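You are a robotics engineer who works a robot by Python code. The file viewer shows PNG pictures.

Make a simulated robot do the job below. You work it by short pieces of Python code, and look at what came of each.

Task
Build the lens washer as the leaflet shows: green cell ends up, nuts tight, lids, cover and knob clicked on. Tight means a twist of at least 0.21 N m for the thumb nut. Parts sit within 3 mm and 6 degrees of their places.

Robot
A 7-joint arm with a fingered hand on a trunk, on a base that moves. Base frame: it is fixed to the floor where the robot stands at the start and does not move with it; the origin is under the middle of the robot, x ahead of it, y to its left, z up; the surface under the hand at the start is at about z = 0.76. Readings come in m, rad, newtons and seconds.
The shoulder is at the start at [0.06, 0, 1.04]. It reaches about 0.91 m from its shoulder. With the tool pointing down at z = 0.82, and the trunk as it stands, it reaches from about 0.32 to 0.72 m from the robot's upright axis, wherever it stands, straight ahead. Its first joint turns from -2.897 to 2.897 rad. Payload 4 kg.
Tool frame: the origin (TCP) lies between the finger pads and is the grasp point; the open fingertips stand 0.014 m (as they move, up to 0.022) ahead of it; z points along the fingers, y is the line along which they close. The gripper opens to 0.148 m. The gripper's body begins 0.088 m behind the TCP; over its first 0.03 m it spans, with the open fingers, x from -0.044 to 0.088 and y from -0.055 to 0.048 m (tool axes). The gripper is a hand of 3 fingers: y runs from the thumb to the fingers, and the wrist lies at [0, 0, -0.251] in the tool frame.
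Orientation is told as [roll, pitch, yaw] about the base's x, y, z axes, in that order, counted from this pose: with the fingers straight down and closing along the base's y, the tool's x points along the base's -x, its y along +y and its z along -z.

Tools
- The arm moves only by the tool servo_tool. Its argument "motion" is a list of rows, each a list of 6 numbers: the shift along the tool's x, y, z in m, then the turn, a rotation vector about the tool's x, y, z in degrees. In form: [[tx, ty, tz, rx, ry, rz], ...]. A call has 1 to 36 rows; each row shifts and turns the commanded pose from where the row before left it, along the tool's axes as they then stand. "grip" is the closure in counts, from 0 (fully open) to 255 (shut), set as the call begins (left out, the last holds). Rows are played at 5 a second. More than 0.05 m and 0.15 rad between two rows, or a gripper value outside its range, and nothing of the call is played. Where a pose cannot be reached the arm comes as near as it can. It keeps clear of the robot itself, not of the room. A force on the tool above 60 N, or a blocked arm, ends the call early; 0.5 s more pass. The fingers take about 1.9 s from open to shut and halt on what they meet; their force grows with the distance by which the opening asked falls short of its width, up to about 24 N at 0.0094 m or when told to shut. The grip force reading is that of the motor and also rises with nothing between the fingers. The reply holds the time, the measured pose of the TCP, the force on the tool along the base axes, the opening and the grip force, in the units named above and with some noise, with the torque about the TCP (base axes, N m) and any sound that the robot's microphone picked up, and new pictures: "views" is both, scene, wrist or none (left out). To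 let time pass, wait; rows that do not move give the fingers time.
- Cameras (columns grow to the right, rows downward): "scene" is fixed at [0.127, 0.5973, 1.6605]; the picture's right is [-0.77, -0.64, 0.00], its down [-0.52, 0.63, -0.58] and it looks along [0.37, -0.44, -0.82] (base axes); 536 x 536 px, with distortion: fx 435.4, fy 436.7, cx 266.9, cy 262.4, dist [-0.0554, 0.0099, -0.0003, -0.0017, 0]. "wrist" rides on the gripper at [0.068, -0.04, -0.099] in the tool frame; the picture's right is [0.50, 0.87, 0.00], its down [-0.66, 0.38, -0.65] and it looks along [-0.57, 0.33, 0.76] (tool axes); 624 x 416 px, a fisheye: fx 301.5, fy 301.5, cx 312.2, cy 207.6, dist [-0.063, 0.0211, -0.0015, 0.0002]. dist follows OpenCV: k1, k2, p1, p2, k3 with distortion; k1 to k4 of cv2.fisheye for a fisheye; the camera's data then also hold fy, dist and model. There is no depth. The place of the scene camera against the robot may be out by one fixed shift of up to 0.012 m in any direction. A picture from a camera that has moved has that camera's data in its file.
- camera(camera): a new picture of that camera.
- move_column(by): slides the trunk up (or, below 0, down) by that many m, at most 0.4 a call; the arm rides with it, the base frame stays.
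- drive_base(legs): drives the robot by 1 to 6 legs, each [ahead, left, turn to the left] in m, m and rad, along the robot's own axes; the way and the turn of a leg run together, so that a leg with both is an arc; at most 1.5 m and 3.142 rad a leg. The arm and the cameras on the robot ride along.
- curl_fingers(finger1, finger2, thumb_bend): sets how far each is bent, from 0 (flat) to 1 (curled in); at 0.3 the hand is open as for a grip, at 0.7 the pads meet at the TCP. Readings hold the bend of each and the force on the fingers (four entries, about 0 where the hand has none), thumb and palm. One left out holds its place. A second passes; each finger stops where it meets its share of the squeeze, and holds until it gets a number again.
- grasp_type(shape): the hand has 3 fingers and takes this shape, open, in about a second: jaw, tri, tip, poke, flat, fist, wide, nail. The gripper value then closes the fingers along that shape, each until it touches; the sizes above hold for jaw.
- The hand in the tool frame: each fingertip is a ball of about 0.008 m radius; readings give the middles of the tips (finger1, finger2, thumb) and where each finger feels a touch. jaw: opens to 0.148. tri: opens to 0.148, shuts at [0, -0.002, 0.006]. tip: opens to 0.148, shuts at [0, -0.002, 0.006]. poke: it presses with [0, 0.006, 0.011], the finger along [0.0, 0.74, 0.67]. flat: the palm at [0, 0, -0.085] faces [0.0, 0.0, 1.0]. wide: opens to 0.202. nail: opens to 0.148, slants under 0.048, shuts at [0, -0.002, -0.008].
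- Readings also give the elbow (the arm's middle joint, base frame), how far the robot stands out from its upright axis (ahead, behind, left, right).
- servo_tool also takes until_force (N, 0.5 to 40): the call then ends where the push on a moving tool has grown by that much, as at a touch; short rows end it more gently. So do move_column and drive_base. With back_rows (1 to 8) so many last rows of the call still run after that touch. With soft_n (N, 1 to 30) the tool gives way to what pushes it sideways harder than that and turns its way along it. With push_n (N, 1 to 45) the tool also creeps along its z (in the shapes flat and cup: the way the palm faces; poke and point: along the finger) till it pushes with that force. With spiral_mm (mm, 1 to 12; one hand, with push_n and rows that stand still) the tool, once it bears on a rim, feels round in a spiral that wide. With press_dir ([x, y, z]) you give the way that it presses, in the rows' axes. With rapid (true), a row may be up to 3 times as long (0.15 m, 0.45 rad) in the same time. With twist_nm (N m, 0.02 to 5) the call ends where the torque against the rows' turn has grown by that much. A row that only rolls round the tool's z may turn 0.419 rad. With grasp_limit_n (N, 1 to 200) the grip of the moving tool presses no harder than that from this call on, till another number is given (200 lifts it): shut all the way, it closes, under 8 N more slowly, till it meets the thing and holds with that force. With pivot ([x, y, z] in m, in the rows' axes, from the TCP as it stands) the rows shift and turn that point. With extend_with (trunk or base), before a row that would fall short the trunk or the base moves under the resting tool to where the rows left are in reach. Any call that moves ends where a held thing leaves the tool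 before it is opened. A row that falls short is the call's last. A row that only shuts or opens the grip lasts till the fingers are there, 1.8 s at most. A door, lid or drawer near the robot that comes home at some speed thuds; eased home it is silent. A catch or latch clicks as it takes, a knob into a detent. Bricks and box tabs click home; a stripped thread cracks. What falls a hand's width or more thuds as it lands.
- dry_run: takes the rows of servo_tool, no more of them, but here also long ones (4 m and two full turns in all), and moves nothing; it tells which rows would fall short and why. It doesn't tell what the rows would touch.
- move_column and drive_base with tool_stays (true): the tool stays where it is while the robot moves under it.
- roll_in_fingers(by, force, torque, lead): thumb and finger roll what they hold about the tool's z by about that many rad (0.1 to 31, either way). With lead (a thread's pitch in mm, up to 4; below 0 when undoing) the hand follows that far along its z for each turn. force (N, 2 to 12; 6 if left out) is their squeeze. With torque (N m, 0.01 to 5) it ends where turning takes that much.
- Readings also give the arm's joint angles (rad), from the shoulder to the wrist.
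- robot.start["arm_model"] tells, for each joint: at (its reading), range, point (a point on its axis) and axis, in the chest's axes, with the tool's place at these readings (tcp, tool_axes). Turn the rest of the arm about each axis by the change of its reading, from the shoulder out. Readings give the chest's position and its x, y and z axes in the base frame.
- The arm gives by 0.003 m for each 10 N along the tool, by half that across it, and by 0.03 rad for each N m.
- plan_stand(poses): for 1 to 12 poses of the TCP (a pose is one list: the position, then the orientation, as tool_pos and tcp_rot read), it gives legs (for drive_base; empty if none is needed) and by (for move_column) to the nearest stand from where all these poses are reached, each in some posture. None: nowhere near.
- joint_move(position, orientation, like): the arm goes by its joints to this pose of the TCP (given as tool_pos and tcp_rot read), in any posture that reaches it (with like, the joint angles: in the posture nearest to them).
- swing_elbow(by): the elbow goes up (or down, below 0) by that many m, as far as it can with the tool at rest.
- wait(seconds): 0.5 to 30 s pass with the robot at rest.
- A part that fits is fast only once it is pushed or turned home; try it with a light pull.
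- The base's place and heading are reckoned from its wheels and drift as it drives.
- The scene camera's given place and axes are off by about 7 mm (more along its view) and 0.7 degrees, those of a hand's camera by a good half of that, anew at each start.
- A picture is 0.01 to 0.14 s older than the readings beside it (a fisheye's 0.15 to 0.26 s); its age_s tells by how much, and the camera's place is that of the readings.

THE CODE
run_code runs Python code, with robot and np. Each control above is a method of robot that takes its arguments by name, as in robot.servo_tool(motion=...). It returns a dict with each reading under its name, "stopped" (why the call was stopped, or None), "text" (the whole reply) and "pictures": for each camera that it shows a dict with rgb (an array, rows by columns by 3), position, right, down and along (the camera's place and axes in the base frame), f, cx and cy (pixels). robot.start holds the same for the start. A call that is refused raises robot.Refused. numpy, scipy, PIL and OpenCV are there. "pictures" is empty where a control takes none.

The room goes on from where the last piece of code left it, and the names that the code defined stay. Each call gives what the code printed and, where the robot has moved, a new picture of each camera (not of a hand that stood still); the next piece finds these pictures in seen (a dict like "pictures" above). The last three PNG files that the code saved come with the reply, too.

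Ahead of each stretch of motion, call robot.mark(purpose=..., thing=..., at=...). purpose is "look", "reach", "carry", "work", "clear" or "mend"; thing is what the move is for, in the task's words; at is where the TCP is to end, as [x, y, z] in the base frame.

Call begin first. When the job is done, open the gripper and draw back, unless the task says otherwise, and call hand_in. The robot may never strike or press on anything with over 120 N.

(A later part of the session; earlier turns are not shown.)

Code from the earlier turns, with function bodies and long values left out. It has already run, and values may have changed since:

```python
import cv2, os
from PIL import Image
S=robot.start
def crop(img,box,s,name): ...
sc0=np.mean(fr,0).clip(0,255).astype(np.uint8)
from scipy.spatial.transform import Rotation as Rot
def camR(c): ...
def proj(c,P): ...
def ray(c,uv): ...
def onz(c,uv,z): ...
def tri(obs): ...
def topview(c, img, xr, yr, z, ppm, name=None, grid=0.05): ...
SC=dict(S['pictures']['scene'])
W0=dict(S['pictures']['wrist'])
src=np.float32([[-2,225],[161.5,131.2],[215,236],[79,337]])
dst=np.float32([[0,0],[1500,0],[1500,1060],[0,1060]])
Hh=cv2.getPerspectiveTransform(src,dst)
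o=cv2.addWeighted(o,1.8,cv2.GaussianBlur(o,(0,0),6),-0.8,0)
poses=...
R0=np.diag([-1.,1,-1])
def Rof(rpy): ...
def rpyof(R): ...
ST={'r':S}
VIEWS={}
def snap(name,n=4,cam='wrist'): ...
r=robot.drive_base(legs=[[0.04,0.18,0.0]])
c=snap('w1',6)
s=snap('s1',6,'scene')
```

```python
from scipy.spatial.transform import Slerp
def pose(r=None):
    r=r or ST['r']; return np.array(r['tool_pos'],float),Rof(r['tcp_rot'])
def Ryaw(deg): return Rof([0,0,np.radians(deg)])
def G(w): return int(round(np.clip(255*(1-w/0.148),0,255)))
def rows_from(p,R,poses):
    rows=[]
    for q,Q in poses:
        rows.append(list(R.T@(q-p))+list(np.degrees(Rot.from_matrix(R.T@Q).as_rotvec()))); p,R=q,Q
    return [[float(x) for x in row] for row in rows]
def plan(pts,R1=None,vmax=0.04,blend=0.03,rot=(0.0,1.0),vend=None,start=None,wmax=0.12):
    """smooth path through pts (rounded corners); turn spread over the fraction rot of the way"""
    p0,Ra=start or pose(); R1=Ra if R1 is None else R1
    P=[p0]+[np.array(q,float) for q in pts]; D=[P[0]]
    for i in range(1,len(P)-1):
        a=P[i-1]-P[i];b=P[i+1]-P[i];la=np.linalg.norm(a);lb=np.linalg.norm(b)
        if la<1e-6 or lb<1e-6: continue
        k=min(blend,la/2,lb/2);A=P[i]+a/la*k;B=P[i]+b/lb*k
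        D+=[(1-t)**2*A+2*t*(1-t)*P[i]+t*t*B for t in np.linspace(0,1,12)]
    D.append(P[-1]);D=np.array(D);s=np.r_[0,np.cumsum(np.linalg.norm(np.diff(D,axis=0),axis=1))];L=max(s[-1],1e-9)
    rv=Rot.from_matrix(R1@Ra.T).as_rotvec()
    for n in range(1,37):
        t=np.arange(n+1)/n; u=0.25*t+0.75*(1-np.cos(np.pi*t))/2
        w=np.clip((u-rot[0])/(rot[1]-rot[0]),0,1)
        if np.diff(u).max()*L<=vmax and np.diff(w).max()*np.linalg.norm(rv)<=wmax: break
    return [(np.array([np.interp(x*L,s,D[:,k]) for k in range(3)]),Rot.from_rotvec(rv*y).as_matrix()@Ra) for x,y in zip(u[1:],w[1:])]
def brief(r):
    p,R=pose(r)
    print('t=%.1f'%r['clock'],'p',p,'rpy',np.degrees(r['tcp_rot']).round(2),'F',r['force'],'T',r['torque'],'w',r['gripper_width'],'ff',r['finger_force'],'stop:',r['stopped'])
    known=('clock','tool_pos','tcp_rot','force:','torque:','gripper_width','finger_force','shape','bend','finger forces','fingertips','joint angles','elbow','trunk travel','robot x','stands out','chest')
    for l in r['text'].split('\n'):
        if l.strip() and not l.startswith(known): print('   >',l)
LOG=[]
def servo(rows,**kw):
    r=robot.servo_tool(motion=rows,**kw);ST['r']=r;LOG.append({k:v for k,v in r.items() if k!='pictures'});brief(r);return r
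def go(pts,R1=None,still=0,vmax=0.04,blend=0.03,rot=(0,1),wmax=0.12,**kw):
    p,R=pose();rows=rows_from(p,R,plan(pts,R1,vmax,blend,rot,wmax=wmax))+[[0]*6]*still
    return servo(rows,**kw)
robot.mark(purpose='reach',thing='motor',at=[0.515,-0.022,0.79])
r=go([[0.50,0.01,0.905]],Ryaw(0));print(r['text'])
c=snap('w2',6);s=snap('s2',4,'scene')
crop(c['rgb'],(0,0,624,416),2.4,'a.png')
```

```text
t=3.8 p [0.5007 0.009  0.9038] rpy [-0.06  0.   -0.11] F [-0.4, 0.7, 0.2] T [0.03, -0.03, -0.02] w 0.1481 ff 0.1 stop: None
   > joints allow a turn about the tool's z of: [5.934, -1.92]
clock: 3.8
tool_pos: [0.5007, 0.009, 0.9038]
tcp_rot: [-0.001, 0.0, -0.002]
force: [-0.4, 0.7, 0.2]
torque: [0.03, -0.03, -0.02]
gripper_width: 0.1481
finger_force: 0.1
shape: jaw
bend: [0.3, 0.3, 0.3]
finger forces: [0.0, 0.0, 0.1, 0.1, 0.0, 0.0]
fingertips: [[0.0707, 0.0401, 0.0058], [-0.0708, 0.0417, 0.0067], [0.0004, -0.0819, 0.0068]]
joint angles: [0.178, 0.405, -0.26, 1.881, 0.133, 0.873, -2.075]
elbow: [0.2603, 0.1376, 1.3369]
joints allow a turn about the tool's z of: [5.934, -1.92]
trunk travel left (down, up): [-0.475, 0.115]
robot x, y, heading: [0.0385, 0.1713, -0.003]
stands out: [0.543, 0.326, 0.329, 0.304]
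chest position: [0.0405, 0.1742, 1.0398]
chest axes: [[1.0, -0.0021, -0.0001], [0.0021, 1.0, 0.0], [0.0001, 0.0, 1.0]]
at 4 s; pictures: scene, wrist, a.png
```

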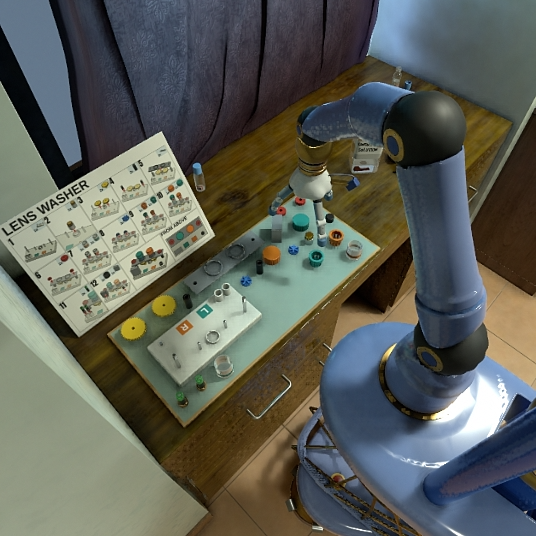

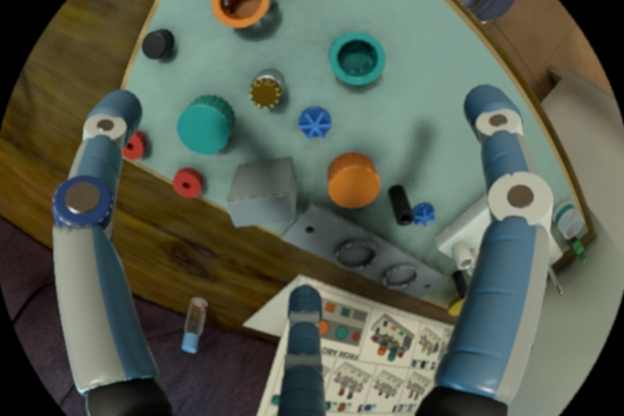

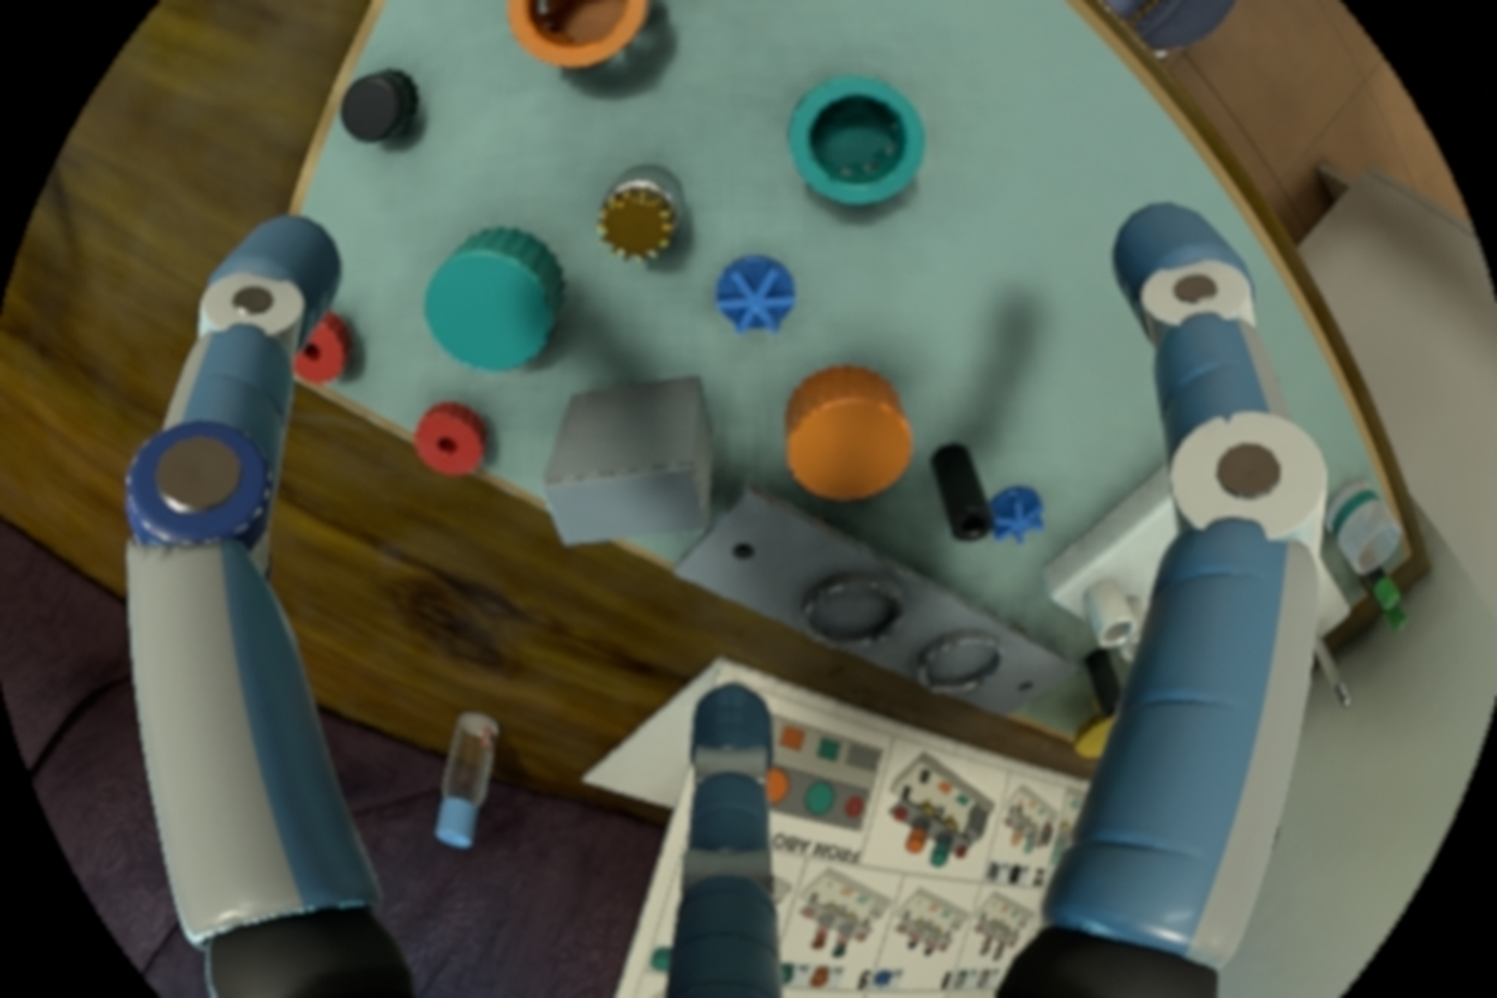

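```python
def sphere_sil(c,C,r,n=60):
    v=C-c['position'];d=np.linalg.norm(v);v/=d;a=np.cross(v,[0.3,0.5,0.8]);a/=np.linalg.norm(a);b=np.cross(v,a);al=np.arcsin(r/d)
    t=np.linspace(0,2*np.pi,n);return proj(c,c['position']+np.cos(al)*v+np.sin(al)*(np.outer(np.cos(t),a)+np.outer(np.sin(t),b)))
def circ(C,r,n=72,R=np.eye(3)):
    t=np.linspace(0,2*np.pi,n);return np.asarray(C)+(r*np.c_[np.cos(t),np.sin(t),0*t])@R.T
def zoom(c,box,s,curves=(),name=None,ticks=10,gain=1.0,gamma=1.0):
    x0,y0,x1,y1=[int(v) for v in box]
    M=np.array([[s,0,-x0*s],[0,s,-y0*s]],float)
    im=c['rgb']
    if gain!=1 or gamma!=1: im=(255*np.clip(gain*(im/255.)**gamma,0,1)).astype(np.uint8)
    o=cv2.warpAffine(im,M,(int((x1-x0)*s),int((y1-y0)*s)),flags=cv2.INTER_CUBIC)
    cols=[(255,0,255),(255,255,0),(0,255,255),(255,0,0),(0,255,0),(255,255,255)]
    for i,cu in enumerate(curves):
        col=cols[i%6]
        if isinstance(cu,tuple): cu,k=cu;col=cols[k]
        q=(np.atleast_2d(cu)-[x0,y0])*s
        if len(q)==1: cv2.drawMarker(o,tuple(int(round(v)) for v in q[0]),col,cv2.MARKER_CROSS,9,1)
        else:
            for a in q:
                if abs(a).max()<1e4: cv2.circle(o,(int(round(a[0])),int(round(a[1]))),1,col,-1)
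    if ticks:
        for x in range(-(-x0//ticks)*ticks,x1,ticks):
            cv2.line(o,(int((x-x0)*s),0),(int((x-x0)*s),5),(255,255,255),1);cv2.putText(o,str(x),(int((x-x0)*s)-10,16),0,0.35,(255,255,255),1)
        for y in range(-(-y0//ticks)*ticks,y1,ticks):
            cv2.line(o,(0,int((y-y0)*s)),(5,int((y-y0)*s)),(255,255,255),1);cv2.putText(o,str(y),(7,int((y-y0)*s)+4),0,0.35,(255,255,255),1)
    if name: Image.fromarray(o).save(name)
    return o
def tile(ims,name,cols=3):
    h=max(i.shape[0] for i in ims);w=max(i.shape[1] for i in ims);R=-(-len(ims)//cols)
    o=np.zeros((R*(h+3),cols*(w+3),3),np.uint8)
    for k,i in enumerate(ims): o[(k//cols)*(h+3):(k//cols)*(h+3)+i.shape[0],(k%cols)*(w+3):(k%cols)*(w+3)+i.shape[1]]=i
    Image.fromarray(o).save(name)
for n in('w0','w1','w2'):
    c=VIEWS[n];p,R=pose(c['read']);print(n,R.T@(c['position']-p),(R.T@camR(c)).T.ravel())
c=VIEWS['w2'];p,R=pose(c['read']);ims=[]
for t in c['read']['fingertips']:
    C=p+R@np.array(t);u=proj(c,C)[0];print(u)
    ims.append(zoom(c,(u[0]-35,u[1]-35,u[0]+35,u[1]+35),7,[sphere_sil(c,C,0.008),u]))
tile(ims,'a.png')
```

```text
w0 [ 0.0668 -0.0398 -0.0995] [ 0.4998  0.8662 -0.0001 -0.6565  0.3786 -0.6524 -0.565   0.3262  0.7579]
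w1 [ 0.0668 -0.0389 -0.0988] [ 0.4986  0.8668 -0.0012 -0.6559  0.3766 -0.6542 -0.5666  0.327   0.7563]
w2 [ 0.0667 -0.0391 -0.1006] [ 0.4996  0.8662 -0.0017 -0.6556  0.377  -0.6543 -0.5661  0.3279  0.7564]
[480.664  106.3687]
[313.9843 287.3295]
[144.6893 105.5097]
at 4 s; pictures: a.png
```

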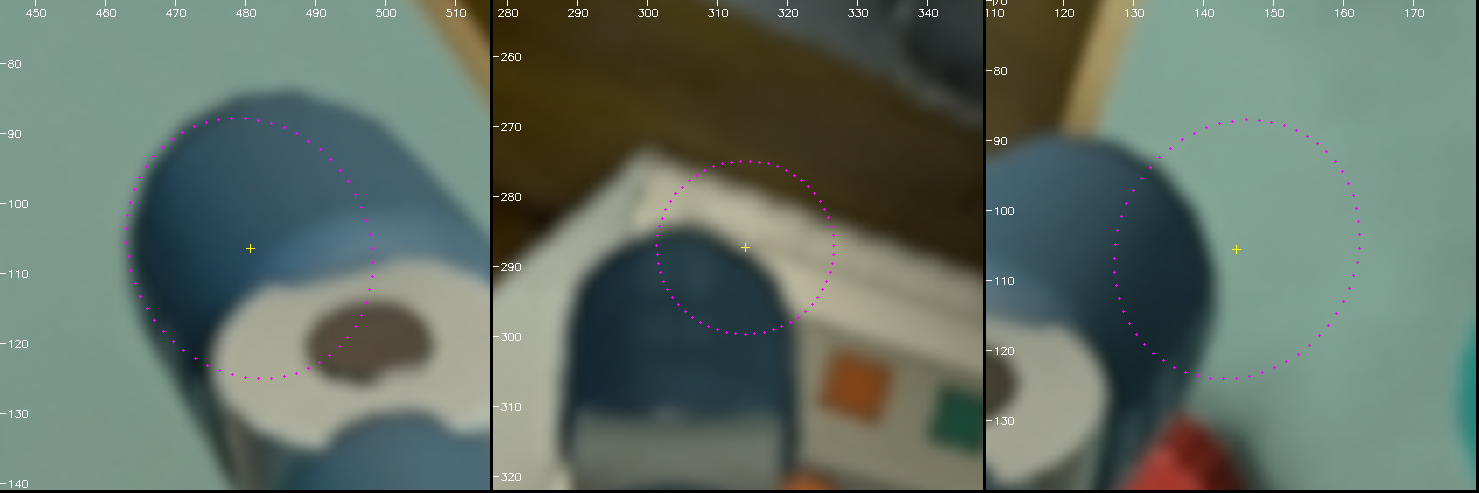

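```python
V=VIEWS
def T2(name,*o):
    p,e=tri([(V[n],np.array(u)) for n,u in o]);print(name,p,e);return p
T2('motor top',('w0',(269.7,150.5)),('w1',(361/2.4,160/2.4)),('w2',(636/2.4,224/2.4)))
T2('cover corner',('w0',(150+466/3.4,762/3.4)),('w1',(410/2.4,357/2.4)),('w2',(708/2.4,531/2.4)))
T2('cover corner',('w0',(150+344/3.4,775/3.4)),('w1',(336/2.4,373/2.4)),('w2',(566/2.4,545/2.4)))
T2('orange lid',('w0',(150+597/3.4,686/3.4)),('w1',(519/2.4,300/2.4)),('w2',(850/2.4,446/2.4)))
T2('teal basket',('w0',(150+588/3.4,445/3.4)),('w1',(472/2.4,87/2.4)),('w2',(856/2.4,140/2.4)))
T2('deck hole',('w0',(298.2,229)),('w1',(471/2.4,391/2.4)),('w2',(743/2.4,550/2.4)))
T2('impeller',('w0',(150+511/3.4,563/3.4)),('w1',(451/2.4,203/2.4)),('w2',(756/2.4,301/2.4)))
T2('spacer',('w0',(150+710/3.4,760/3.4)),('w1',(606/2.4,352/2.4)),('w2',(972/2.4,526/2.4)))
T2('knot',('w0',(150+200/3.4,840/3.4)),('w2',(440/2.4,610/2.4)))
```

```text
motor top [ 0.5092 -0.024   0.8003] [array([-0.9,  0.5]), array([0.1, 0.2]), array([ 1.3, -1.2])]
cover corner [0.5851 0.0412 0.8265] [array([-0.2,  1.2]), array([ 0.2, -0.2]), array([ 0.1, -1.7])]
cover corner [0.6156 0.0014 0.8266] [array([-0.2,  0.6]), array([-0.5,  0.7]), array([ 1.1, -2. ])]
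orange lid [0.5508 0.0805 0.7922] [array([-0.7,  1.2]), array([ 0.5, -0.3]), array([ 0.5, -1.5])]
teal basket [0.4553 0.0182 0.7995] [array([-0.9,  0.4]), array([ 0.4, -0.2]), array([ 0.9, -0.4])]
deck hole [0.6175 0.0735 0.7909] [array([-0.5,  1. ]), array([0. , 0.1]), array([ 0.7, -1.6])]
impeller [0.523  0.025  0.7786] [array([-0.7,  0.7]), array([0.2, 0.3]), array([ 0.9, -1.5])]
spacer [0.5459 0.1315 0.8132] [array([-0.6,  0.9]), array([ 0.3, -0. ]), array([ 0.6, -1.3])]
knot [ 0.7434 -0.0358  0.7829] [array([0.2, 0.7]), array([-0.3, -1.1])]
at 4 s; pictures: none, as the robot has not moved
```

```python
r=go([[0.509,-0.024,0.845]],Ryaw(-120),grip=G(0.055),rot=(0,0.9));print(r['fingertips'],r['joint angles'])
c=snap('w3',6);s=snap('s3',4,'scene')
crop(c['rgb'],(0,0,624,416),2.4,'a.png')
```

```text
t=9.9 p [ 0.5094 -0.0241  0.8458] rpy [   0.      0.06 -119.86] F [-0.3, -0.4, 0.2] T [-0.02, 0.0, 0.01] w 0.0548 ff 0.2 stop: None
   > joints allow a turn about the tool's z of: [3.84, -3.84]
[[0.0306, 0.017, 0.0056], [-0.031, 0.0177, 0.0058], [-0.0002, -0.0348, 0.0055]] [-0.07, 0.656, -0.684, 1.843, 0.548, 0.838, -0.37]
at 10 s; pictures: scene, wrist, a.png
```

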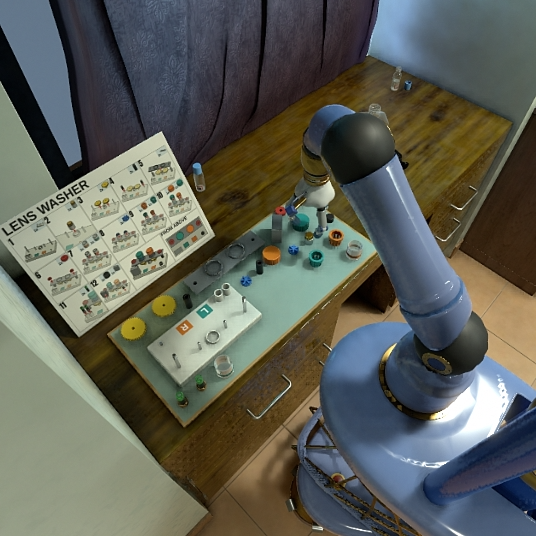

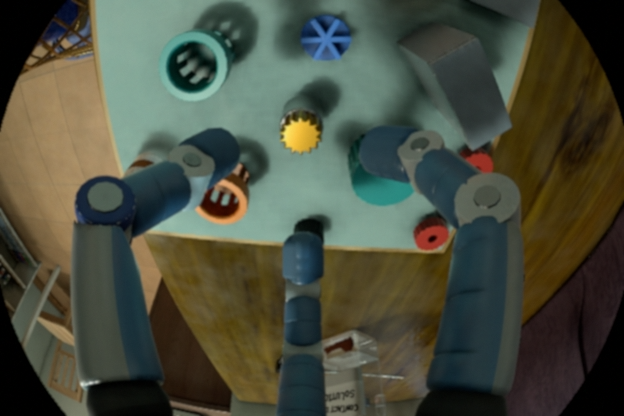

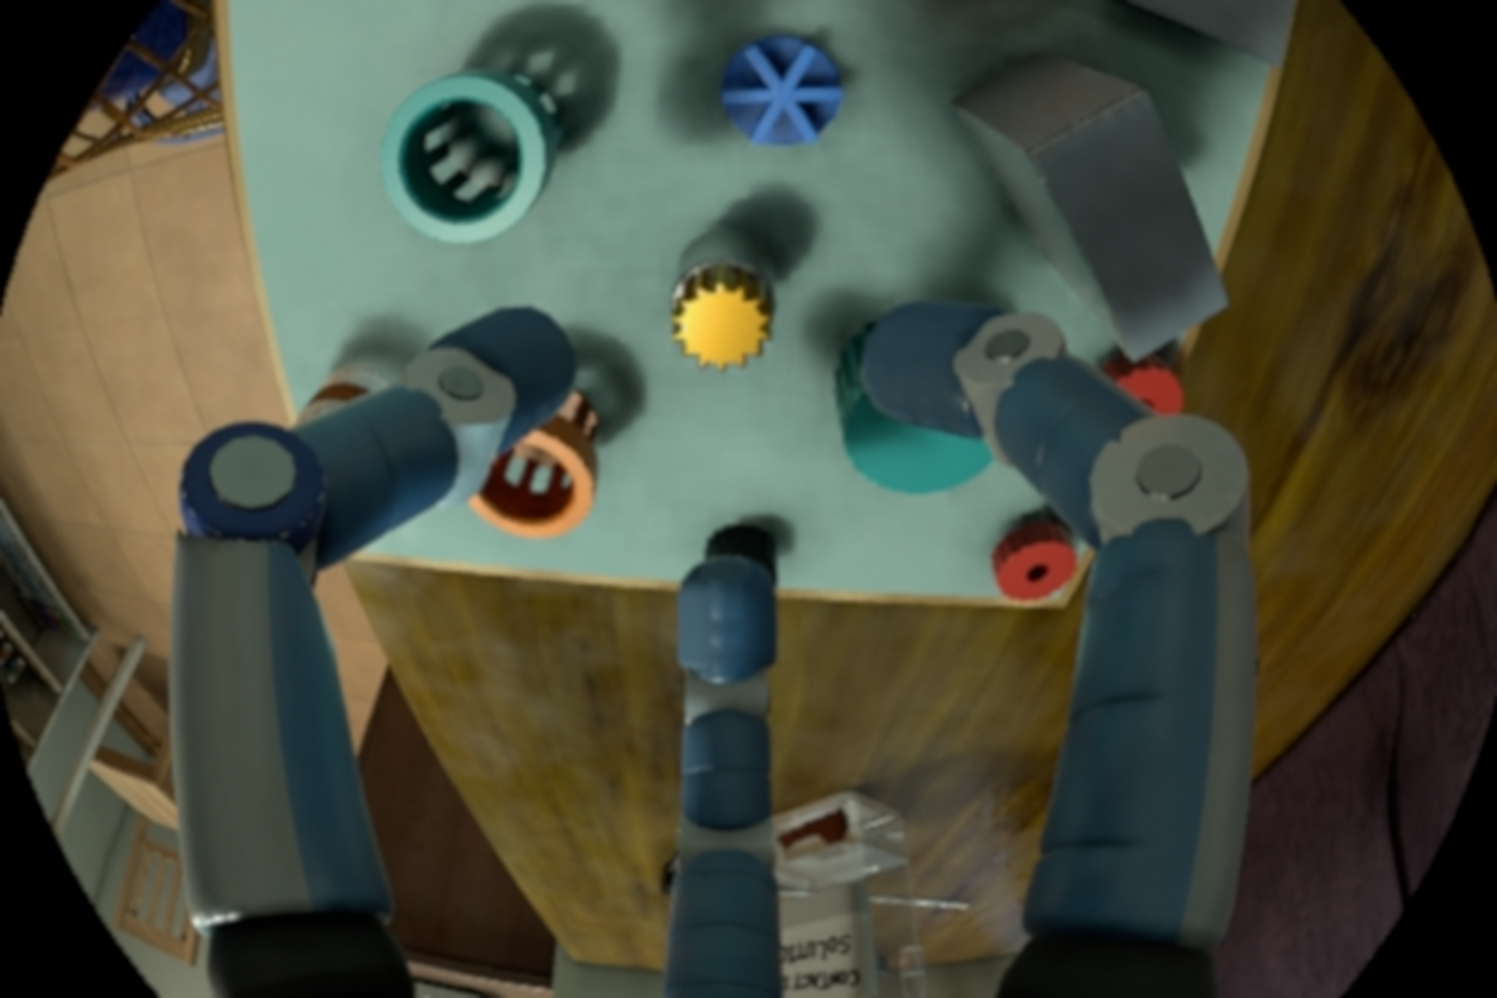

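```python
from scipy.optimize import least_squares
c=V['w3'];p,R=pose(c['read']);print(R.T@(c['position']-p),(R.T@camR(c)).T.ravel())
CAL={'w':np.zeros(6),'s':np.zeros(6)};ADJ={}
def corr(c,d):
    Rc=camR(c);U,_,Vt=np.linalg.svd(Rc);Rc=U@Vt
    o=dict(c);o['position']=c['position']+Rc@d[:3];Rn=Rc@Rot.from_rotvec(d[3:]).as_matrix()
    o['right'],o['down'],o['along']=Rn.T;return o
def cam(n,cal=None,adj=None):
    c=V[n];cal=cal or CAL;adj=ADJ if adj is None else adj
    d=cal['w' if c['model']=='fisheye' else 's']+adj.get(n,0)
    return corr(c,d)
def patch(c,C,e1,e2,half,step):
    a=np.arange(-half,half+1)*step;A,B=np.meshgrid(a,a)
    P=np.asarray(C)+A.reshape(-1,1)*e1+B.reshape(-1,1)*e2
    uv=proj(c,P).astype(np.float32);n=len(a)
    return cv2.remap(c['rgb'],uv[:,0].reshape(n,n),uv[:,1].reshape(n,n),cv2.INTER_CUBIC)
ex,ey,ez=np.eye(3)
def tp(c,C,half=0.03,step=0.00025):  # top patch, up=+x, left=+y
    return patch(c,C,-ey,-ex,int(half/step),step)
F={'motor':[0.5092,-0.024,0.8003],'imp1':[0.523,0.025,0.7786],'tbask':[0.4553,0.0182,0.7995],'obask':[0.455,-0.069,0.7995],'nut1':[0.635,-0.054,0.775],'nut2':[0.618,-0.119,0.775],'tlid':[0.565,-0.055,0.792]}
ims=[]
for n in('w0','w1','w2','w3'):
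    for k,C in F.items():
        o=tp(cam(n),C,0.03,0.0003);cv2.drawMarker(o,(100,100),(255,0,255),0,9);ims.append(o)
tile(ims,'a.png',7)
```

```text
[ 0.0698 -0.0393 -0.0986] [ 0.499   0.8666  0.0001 -0.6557  0.3775 -0.6539 -0.5667  0.3262  0.7566]
at 10 s; pictures: a.png
```

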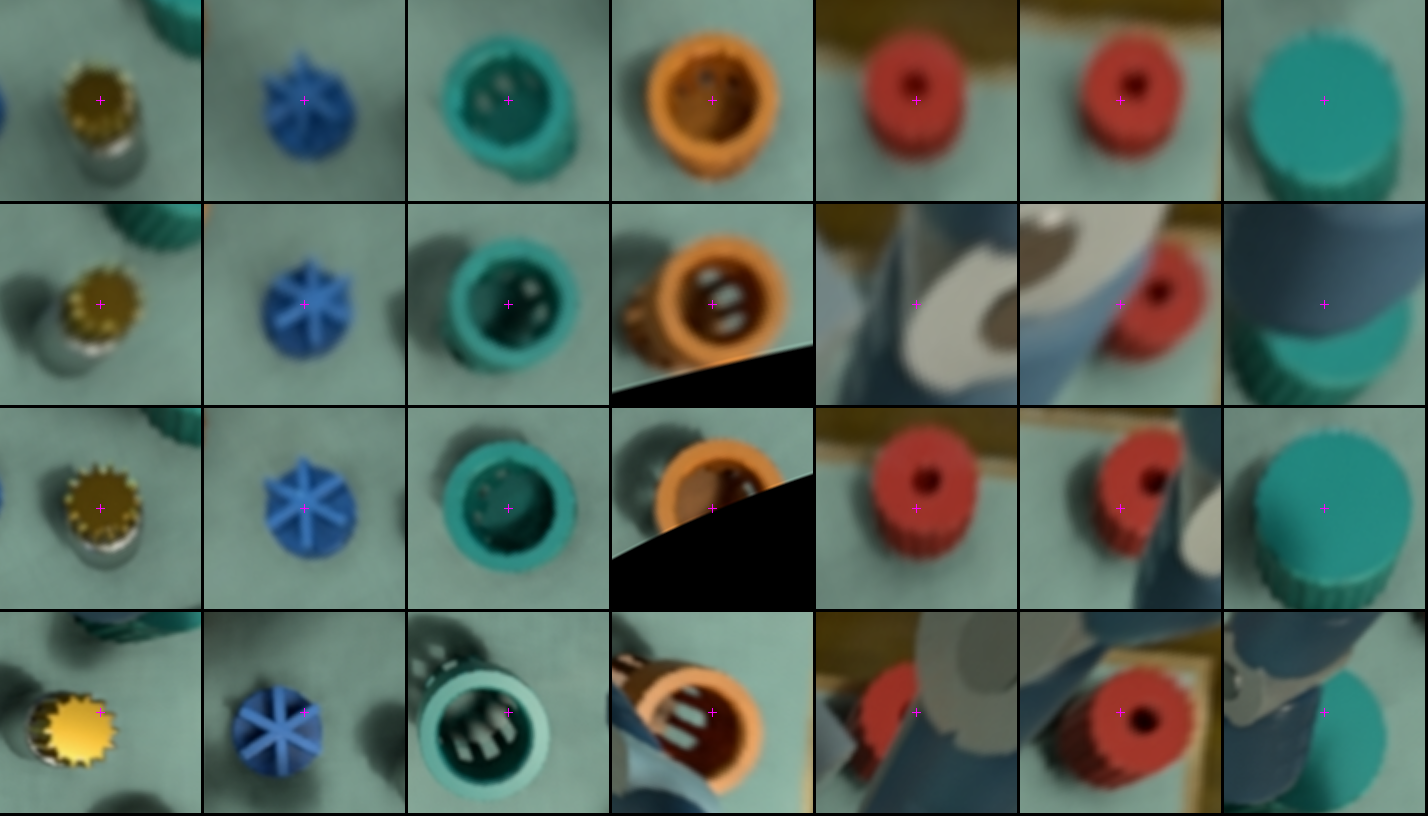

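```python
def gray(im): return cv2.cvtColor(im,cv2.COLOR_RGB2GRAY).astype(np.float32)
def ncc_match(cr,ct,C,e1,e2,half=18,srch=14,step=0.001):
    a=gray(patch(cr,C,e1,e2,half,step));b=gray(patch(ct,C,e1,e2,half+srch,step))
    if (a<3).mean()>0.02 or (b[srch:-srch,srch:-srch]<3).mean()>0.02: return None
    f=lambda x:cv2.GaussianBlur(x,(0,0),1.0)-cv2.GaussianBlur(x,(0,0),6)
    m=cv2.matchTemplate(f(b),f(a),cv2.TM_CCOEFF_NORMED);_,v,_,(i,j)=cv2.minMaxLoc(m)
    if min(i,j)<1 or max(i,j)>=m.shape[0]-1: return None
    gx=(m[j,i+1]-m[j,i-1])/2;gy=(m[j+1,i]-m[j-1,i])/2
    H=np.array([[m[j,i+1]-2*m[j,i]+m[j,i-1],(m[j+1,i+1]+m[j-1,i-1]-m[j+1,i-1]-m[j-1,i+1])/4],[0,m[j+1,i]-2*m[j,i]+m[j-1,i]]]);H[1,0]=H[0,1]
    ev=np.linalg.eigvalsh(-H)
    if ev[0]<0.02: return None
    d=-np.linalg.solve(H,[gx,gy])
    P=np.asarray(C)+(i+d[0]-srch)*step*e1+(j+d[1]-srch)*step*e2
    return proj(ct,P)[0],v
def fitcirc(c,C,r,win=0.003,n=90,free=True,arc=None,it=2,sign=0,ret=False):
    C=np.array(C,float)
    for k in range(it):
        t=np.linspace(0,2*np.pi,n,endpoint=False)
        if arc is not None: t=np.radians(np.linspace(arc[0],arc[1],n))
        s=np.linspace(-win,win,41);P=C+((r+s)[None,:,None]*np.c_[np.cos(t),np.sin(t),0*t][:,None,:])
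        uv=proj(c,P.reshape(-1,3)).astype(np.float32).reshape(n,41,2)
        im=cv2.remap(c['rgb'].astype(np.float32),uv[...,0],uv[...,1],cv2.INTER_CUBIC)
        im=cv2.GaussianBlur(im,(7,3),0);g=np.gradient(im,axis=1)
        g=np.linalg.norm(g,axis=2) if sign==0 else sign*g.sum(2)
        j=g[:,1:-1].argmax(1)+1;I=np.arange(n);den=g[I,j-1]-2*g[I,j]+g[I,j+1]
        ok=(j>1)&(j<39)&(den<0)&(g[I,j]>0.15*np.median(g[I,j]))
        rr=r+s[j]+np.clip(-(g[I,j+1]-g[I,j-1])/2/np.where(den<0,den,-1),-1,1)*(s[1]-s[0])
        Q=(C[:2]+rr[:,None]*np.c_[np.cos(t),np.sin(t)])[ok]
        f=lambda x:(np.linalg.norm(Q-x[:2],axis=1)-(x[2] if free else r))*1000
        o=least_squares(f,[C[0],C[1],r],loss='cauchy',f_scale=0.2);C[:2]=o.x[:2];r=o.x[2] if free else r;win=max(win*0.6,0.001)
    inl=(abs(o.fun)<0.3).sum()/n
    return (C,r,inl,Q) if ret else (C,r,inl)
OBS={}  # name -> {view: uv}
def add(k,n,uv): OBS.setdefault(k,{})[n]=np.array(uv,float)
# hand picks (top patches above: 0.3 mm/px)
pk={'motor':{'w0':(98,101),'w1':(105,100),'w2':(103,95),'w3':(81,119)},'imp1':{'w0':(101,99),'w1':(107,98),'w2':(101,94),'w3':(75,120)},
'nut1':{'w0':(100,84),'w2':(110,72)},'nut2':{'w0':(115,85),'w1':(139,87),'w3':(125,109)},'tbask':{'w0':(97,99),'w1':(107,99),'w2':(102,98),'w3':(77,122)},'obask':{'w0':(101,97),'w1':(111,96),'w3':(85,120)}}
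for k,d in pk.items():
    for n,(u,v) in d.items():
        C=np.array(F[k])-ey*(u-100)*0.0003-ex*(v-100)*0.0003
        if 'bask' in k:
            C2,rr,inl=fitcirc(cam(n),C,0.0135,0.002);print(k,n,(C2-C)*1000,rr,inl);C=C2 if inl>0.5 else C
        add(k,n,proj(cam(n),C)[0])
for k,o in {'cov1':[('w0',(150+466/3.4,762/3.4)),('w1',(410/2.4,357/2.4)),('w2',(708/2.4,531/2.4))],'dh1':[('w0',(298.2,229)),('w1',(471/2.4,391/2.4)),('w2',(743/2.4,550/2.4))]}.items():
    for n,uv in o: add(k,n,np.array(uv)-0.3)
def BA(views,prior_adj=(0.0004,0.0008),loose={},verbose=True,sc=True):
    keys=[k for k,o in OBS.items() if sum(n in views for n in o)>=2]
    X0=np.array([tri([(cam(n),uv) for n,uv in OBS[k].items() if n in views])[0] for k in keys])
    idx={n:[i for i,k in enumerate(keys) if n in OBS[k]] for n in views};UV={n:np.array([OBS[keys[i]][n] for i in idx[n]]) for n in views}
    nv=len(views)
    def unpack(x): return {'w':x[:6],'s':x[6:12]},{n:x[12+6*i:18+6*i] for i,n in enumerate(views)},x[12+6*nv:].reshape(-1,3)
    def f(x):
        cal,adj,X=unpack(x);res=[]
        for n in views:
            if idx[n]:
                e=(proj(cam(n,cal,adj),X[idx[n]])-UV[n])/0.3; m=np.linalg.norm(e,axis=1,keepdims=True)+1e-9
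                res.append((e*np.sqrt(4*np.log1p(m*m/4))/m).ravel())
        res+=[cal['w']/np.r_[[0.004]*3,[0.008]*3],cal['s']/np.r_[[0.015]*3,[0.015]*3]]
        for n in views:
            a,b=loose.get(n,prior_adj);res.append(adj[n]/np.r_[[a]*3,[b]*3])
        return np.concatenate(res)
    x0=np.r_[CAL['w'],CAL['s'],np.concatenate([ADJ.get(n,np.zeros(6)) for n in views]),X0.ravel()]
    from scipy.sparse import lil_matrix
    m=len(f(x0));Sp=np.zeros((m,len(x0)),bool);row=0
    for j,n in enumerate(views):
        for i in idx[n]:
            Sp[row:row+2,:12]=1;Sp[row:row+2,12+6*j:18+6*j]=1;Sp[row:row+2,12+6*nv+3*i:15+6*nv+3*i]=1;row+=2
    for i in range(12+6*nv): Sp[row+i,i]=1
    from scipy.optimize._numdiff import approx_derivative,group_columns
    from scipy.sparse import csc_matrix,identity,diags
    from scipy.sparse.linalg import spsolve
    Ss=csc_matrix(Sp);gr=group_columns(Ss);x=x0;lam=1e-4;r=f(x)
    for it in range(60):
        J=approx_derivative(f,x,method='2-point',abs_step=1e-7,sparsity=(Ss,gr));H=(J.T@J).tocsc()
        while lam<1e3:
            xn=x-spsolve(H+lam*diags(H.diagonal()+1e-6),J.T@r);rn=f(xn)
            if rn@rn<r@r: break
            lam*=5
        else: break
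        dd=r@r-rn@rn;x,r=xn,rn;lam/=8
        if dd<1e-3: break
    cal,adj,X=unpack(x);CAL.update(cal);ADJ.update(adj)
    sd=np.sqrt(np.diag(np.linalg.inv(H.toarray()+1e-6*np.eye(len(x)))))
    if verbose:
        print('w',cal['w'][:3]*1000,np.degrees(cal['w'][3:]),'sd',sd[:3]*1000,np.degrees(sd[3:6]));print('s',cal['s'][:3]*1000,np.degrees(cal['s'][3:]))
        for n in views:
            if idx[n]:
                e=np.linalg.norm(proj(cam(n),X[idx[n]])-UV[n],axis=1);print(n,len(e),'med %.2f'%np.median(e),(e>1).sum(),(adj[n][:3]*1000).round(2),np.degrees(adj[n][3:]).round(3))
    return dict(zip(keys,X))
LOOSE={'w0':(0.005,0.005),'s0':(1e-5,1e-5),'w1':(0.001,0.001)}
PT=BA(['w0','w1','w2','w3'],loose=LOOSE);print(PT)
```

```text
tbask w0 [-0.5449 -0.3664  0.    ] 0.01335094398841439 0.6
tbask w1 [-0.0856  0.1331  0.    ] 0.013493368578055144 0.6222222222222222
tbask w2 [-0.4766  0.4044  0.    ] 0.013881006220678607 0.8
tbask w3 [-0.5043  0.26    0.    ] 0.014617673771628295 0.7111111111111111
obask w0 [-0.302   0.3088  0.    ] 0.013591115721915637 0.5888888888888889
obask w1 [-0.1583  0.3003  0.    ] 0.013338109556659436 0.5111111111111111
obask w3 [-0.3291  0.2753  0.    ] 0.014371619959130404 0.4111111111111111
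w [4.3204 2.1383 1.8345] [-0.0378  0.2405  0.091 ] sd [0.7278 2.7107 3.0902] [0.2887 0.2482 0.2693]
s [0. 0. 0.] [0. 0. 0.]
w0 8 med 0.29 0 [-3.5   1.05 -3.17] [-0.145  0.297  0.013]
w1 7 med 0.18 0 [-0.74  0.81 -0.82] [-0.012 -0.033 -0.016]
w2 6 med 0.24 0 [ 0.17 -0.18  0.2 ] [0.015 0.013 0.006]
w3 5 med 0.12 0 [ 0.01  0.06 -0.03] [-0.005  0.003  0.005]
{'motor': array([ 0.5087, -0.0188,  0.8048]), 'imp1': array([0.5221, 0.03  , 0.7837]), 'nut1': array([ 0.6293, -0.0487,  0.7896]), 'nut2': array([ 0.6128, -0.1157,  0.7883]), 'tbask': array([0.4549, 0.0232, 0.8036]), 'obask': array([ 0.4558, -0.0642,  0.8034]), 'cov1': array([0.5846, 0.0468, 0.8284]), 'dh1': array([0.6171, 0.079 , 0.7927])}
at 10 s; pictures: none, as the robot has not moved
```

```python
# leaflet plane from picks
lp=[tri([(cam(n),np.array(u)) for n,u in o]) for o in [[('w1',(524/2.4,564/2.4)),('w0',(150+518/3.4,958/3.4))],[('w1',(585/2.4,639/2.4)),('w2',(820/2.4,799/2.4))],[('w1',(595/2.4,597/2.4)),('w2',(829/2.4,748/2.4))],[('w1',(439/2.4,764/2.4)),('w0',(150+428/3.4,1207/3.4))],[('w1',(834/2.4,874/2.4)),('w0',(150+840/3.4,1277/3.4))],[('w1',(659/2.4,834/2.4)),('w0',(150+666/3.4,1254/3.4))],[('w1',(624/2.4,944/2.4)),('w0',(150+622/3.4,1382/3.4))]]]
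for a in lp: print(a)
LP=np.array([a[0] for a in lp]);Lc=LP.mean(0);Ln=np.linalg.svd(LP-Lc)[2][2];Le1=np.cross(Ln,ez);Le1/=np.linalg.norm(Le1);Le2=np.cross(Ln,Le1);print(Lc,Ln)
def seeds(n,C,e1,e2,half,num,mind=14):
    g=gray(patch(cam(n),C,e1,e2,half,0.001));g=cv2.GaussianBlur(g,(0,0),1.5)
    q=cv2.goodFeaturesToTrack(g,num,0.002,mind,blockSize=11).reshape(-1,2)
    return [np.asarray(C)+(a-half)*0.001*e1+(b-half)*0.001*e2 for a,b in q]
TEX={}
def addtex(ref,C,e1,e2,half,num,tag,ok=lambda P:True):
    for i,P in enumerate(seeds(ref,C,e1,e2,half,num)):
        if ok(P): TEX['%s%d'%(tag,i)]=(ref,P,e1,e2)
def matchtex(views,thr=0.8,srch=14):
    cnt={n:0 for n in views}
    for k,(ref,P,e1,e2) in TEX.items():
        for n in views:
            if n==ref: continue
            u0=proj(cam(ref),P)[0];Pn=PT.get(k,P)
            if k in PT and np.linalg.norm(Pn-P)>0.02: Pn=P
            u0=proj(cam(ref),Pn)[0] if k not in OBS else OBS[k][ref]
            v=ray(cam(ref),u0)[0];Pn=cam(ref)['position']+v*((Pn-cam(ref)['position'])@v)
            m=ncc_match(cam(ref),cam(n),Pn,e1,e2,srch=srch)
            if m and m[1]>thr: add(k,ref,u0);add(k,n,m[0]);cnt[n]+=1
    print(cnt)
addtex('w1',Lc,Le1,Le2,220,160,'L',lambda P:0.80<P[2]<1.0 and 0.14<P[1]<0.52)
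addtex('w2',[0.68,-0.1,0.77],ex,ey,200,120,'D',lambda P:P[0]>0.66 or P[1]<-0.16)
addtex('w3',[0.58,-0.25,0.77],ex,ey,150,80,'E',lambda P:P[0]>0.66 or P[1]<-0.15)
matchtex(['w0','w1','w2','w3'])
PT=BA(['w0','w1','w2','w3'],loose=LOOSE)
print({k:v for k,v in PT.items() if k not in TEX})
print(np.array([v for k,v in PT.items() if k[0] in 'DE']))
```

```text
(array([0.7308, 0.1502, 0.7959]), [array([-0.2,  0.4]), array([ 0.2, -0.4])])
(array([0.7483, 0.2054, 0.8234]), [array([-0.2,  0.3]), array([ 0.2, -0.3])])
(array([0.7349, 0.204 , 0.7957]), [array([ 0. , -0.1]), array([-0.1,  0.1])])
(array([0.8   , 0.1361, 0.9238]), [array([-0.3,  0.7]), array([ 0.2, -0.6])])
(array([0.8126, 0.4444, 0.9282]), [array([-0.2,  0.5]), array([ 0.1, -0.4])])
(array([0.8073, 0.2933, 0.9244]), [array([-0.3,  0.8]), array([ 0.2, -0.6])])
(array([0.8578, 0.2924, 0.9993]), [array([-0.2,  0.7]), array([ 0.1, -0.6])])
[0.7845 0.2465 0.8844] [-0.8646  0.0228  0.5019]
{'w0': 57, 'w1': 4, 'w2': 38, 'w3': 6}
w [4.0696 1.8487 1.5523] [-0.3631  0.1874  0.3554] sd [0.5517 2.6505 3.0511] [0.0989 0.214  0.2464]
s [0. 0. 0.] [0. 0. 0.]
w0 65 med 0.07 0 [-1.35 -0.2  -0.55] [-0.164 -0.006 -0.075]
w1 65 med 0.06 0 [-1.03  1.04 -1.85] [-0.025 -0.055 -0.067]
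w2 53 med 0.05 0 [ 0.2  -0.28  0.44] [0.028 0.049 0.023]
w3 13 med 0.14 0 [ 0.01  0.14 -0.12] [-0.011 -0.012  0.025]
{'motor': array([ 0.5085, -0.0185,  0.8067]), 'imp1': array([0.522 , 0.0299, 0.7862]), 'nut1': array([ 0.6295, -0.0487,  0.7901]), 'nut2': array([ 0.6112, -0.115 ,  0.7911]), 'tbask': array([0.4554, 0.0234, 0.8051]), 'obask': array([ 0.4557, -0.0633,  0.8052]), 'cov1': array([0.5845, 0.0464, 0.8301]), 'dh1': array([0.6176, 0.0786, 0.7944])}
[[ 0.6105  0.0059  0.8324]
 [ 0.6079 -0.0038  0.8274]
 [ 0.7409  0.0315  0.7674]
 [ 0.7795 -0.0211  0.7667]
 [ 0.7419  0.0466  0.7677]
 [ 0.7326  0.0104  0.7668]
 [ 0.7722 -0.0405  0.7668]
 [ 0.7602 -0.0296  0.7672]
 [ 0.7698 -0.0618  0.7668]
 [ 0.4465 -0.1824  0.7668]
 [ 0.433  -0.1736  0.7663]]
at 10 s; pictures: none, as the robot has not moved
```

```python
MP=np.array([0.068,-0.0397,-0.0992])
a30=np.radians(30)
def nominal_mount(MP=MP):
    al=np.array([-0.5660,0.3268,0.7569]);al/=np.linalg.norm(al);ri=np.array([0.5,0.8660254,0]);ri-=al*(ri@al);ri/=np.linalg.norm(ri);return np.array([ri,np.cross(al,ri),al]).T
MR=nominal_mount()
def toolof(n):
    c=corr(V[n],ADJ.get(n,np.zeros(6)));R=camR(c)@MR.T;return c['position']-R@MP,R
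ims=[]
for n in('w2','w3'):
    c=cam(n);p,R=toolof(n);print(n,p,np.degrees(rpyof(R)),V[n]['read']['tool_pos'])
    for t in c['read']['fingertips']:
        C=p+R@np.array(t);u=proj(c,C)[0]
        ims.append(zoom(c,(u[0]-35,u[1]-35,u[0]+35,u[1]+35),7,[sphere_sil(c,C,0.008),u],gain=1.3))
tile(ims,'a.png')
```

```text
w2 [0.5019 0.01   0.9047] [ 0.0795  0.0517 -0.1252] [0.5007, 0.009, 0.9038]
w3 [ 0.5105 -0.0228  0.8455] [   0.0184    0.029  -119.9597] [0.5094, -0.0241, 0.8458]
at 10 s; pictures: a.png
```

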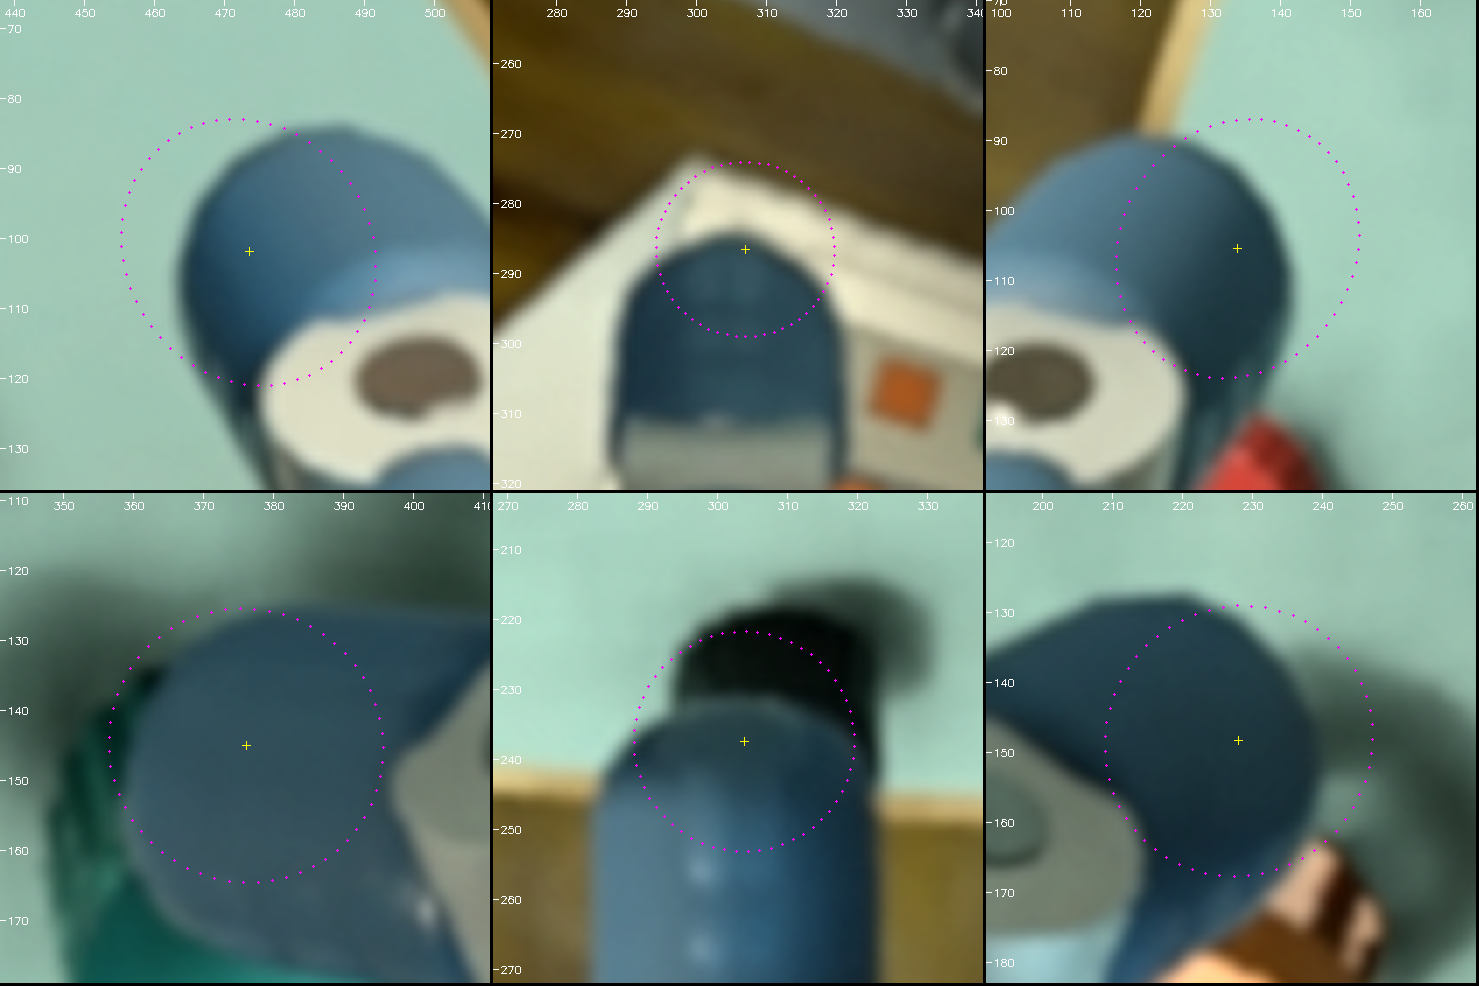

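```python
def shiftcam(dz):
    CAL['w'][:3]+=MR.T@np.array([0,0,dz])
    for k in PT: PT[k]=PT[k]-[0,0,dz]
shiftcam(0.005)
print(CAL['w'])
def cyl(c,C,r,zs): return [proj(c,circ([C[0],C[1],z],r)) for z in zs]
def zc(n,C,half,s,curves=(),**k):
    c=cam(n);u=proj(c,C)[0];return zoom(c,(u[0]-half,u[1]-half,u[0]+half,u[1]+half),s,curves,**k)
M=PT['motor'];print(M)
ims=[zc(n,M-[0,0,0.015],h,480/2/h,cyl(cam(n),M,0.011,[M[2],M[2]-0.012,M[2]-0.035]),gain=1.3) for n,h in(('w0',20),('w1',20),('w2',30),('w3',40))]
ims.append(zoom(cam('w1'),(385,160,445,220),8,gain=1.0))
ims.append(zoom(cam('s0'),(195,320,235,360),12,gain=1.0))
tile(ims,'a.png')
```

```text
[ 0.0041 -0.0014  0.0053 -0.0063  0.0033  0.0062]
[ 0.5085 -0.0185  0.8017]
at 10 s; pictures: a.png
```

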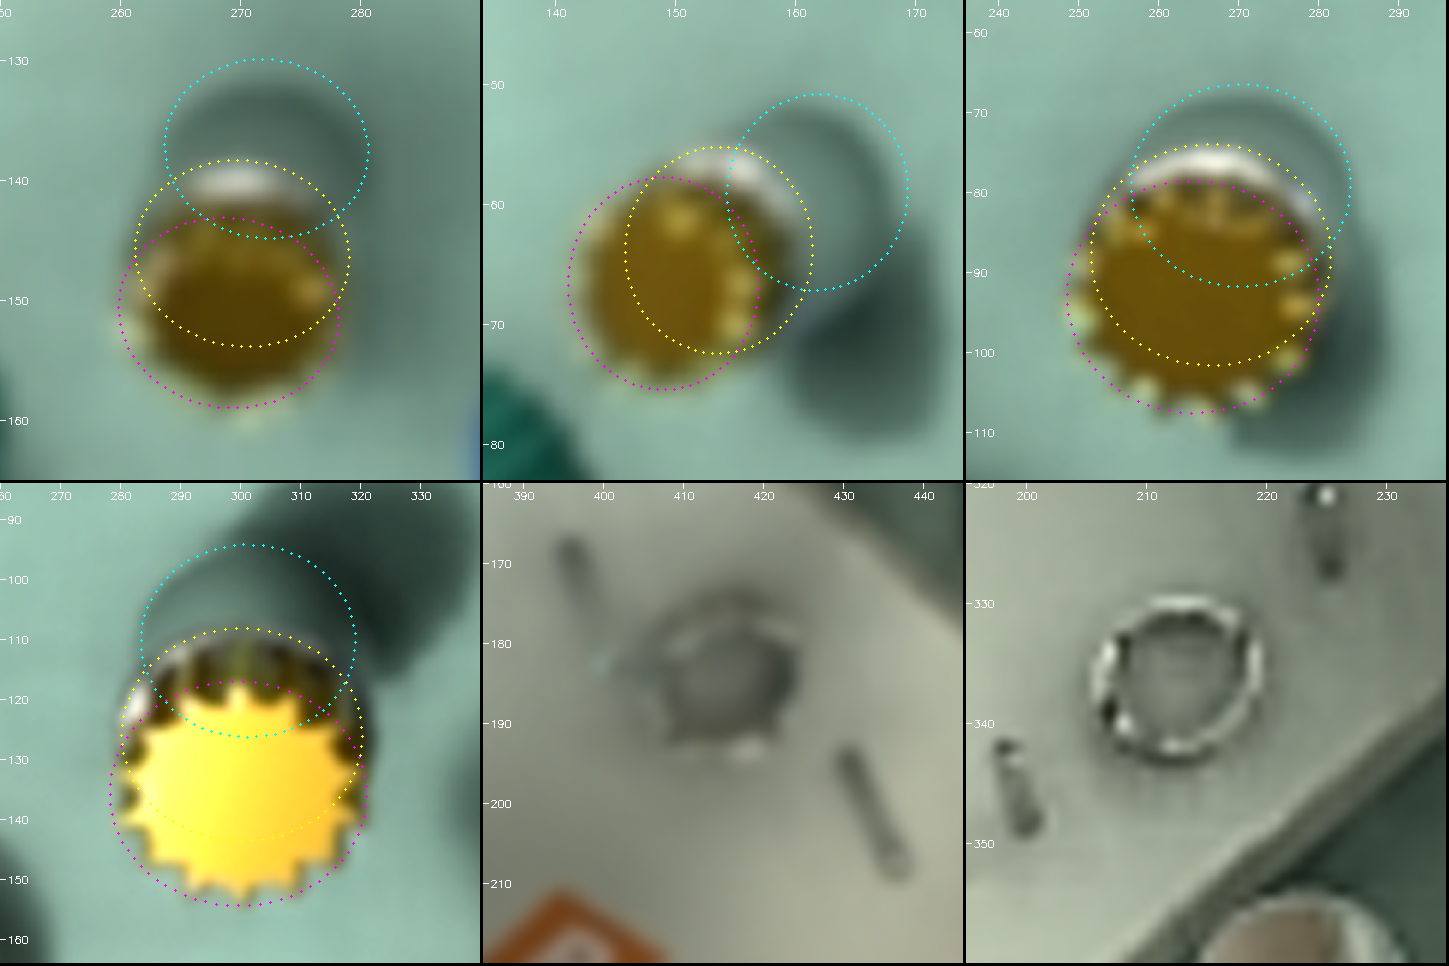

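```python
def fplane(n,uv,ang,off):
    c=cam(n);p,R=toolof(n);o=R.T@(c['position']-p);v=R.T@ray(c,uv)[0]
    e=np.array([np.cos(np.radians(ang)),np.sin(np.radians(ang)),0]);nn=np.cross(ez,e);nn*=np.sign(nn@o)
    t=(off-o@nn)/(v@nn);P=o+t*v;return np.round([P@e,P[2]],4)
for n,L in (('w2',[((1194/2.4,289/2.4),30),((1248/2.4,470/2.4),30),((253/2.4,300/2.4),-90),((198/2.4,473/2.4),-90)]),('w3',[((1008/2.4,347/2.4),30),((1168/2.4,472/2.4),30),((461/2.4,382/2.4),-90),((252/2.4,470/2.4),-90)])):
    for uv,a in L: print(n,a,[fplane(n,uv,a,o) for o in(0.009,0.012)])
ims=[]
for n in('w2','w3'):
    c=cam(n);p,R=toolof(n)
    for t in c['read']['fingertips']:
        C=p+R@np.array(t);u=proj(c,C)[0]
        ims.append(zoom(c,(u[0]-35,u[1]-35,u[0]+35,u[1]+35),6,[sphere_sil(c,C,0.008),u],gain=1.3))
tile(ims,'a.png')
```

```text
w2 30 [array([ 0.077 , -0.0189]), array([ 0.0751, -0.023 ])]
w2 30 [array([ 0.066 , -0.0499]), array([ 0.0647, -0.0523])]
w2 -90 [array([ 0.0779, -0.0191]), array([ 0.0757, -0.0229])]
w2 -90 [array([ 0.0665, -0.0494]), array([ 0.0649, -0.0517])]
w3 30 [array([ 0.0495, -0.0141]), array([ 0.0491, -0.0184])]
w3 30 [array([ 0.0582, -0.0456]), array([ 0.0573, -0.0482])]
w3 -90 [array([ 0.0443, -0.0176]), array([ 0.0438, -0.0215])]
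w3 -90 [array([ 0.0611, -0.0458]), array([ 0.0597, -0.0482])]
at 10 s; pictures: a.png
```

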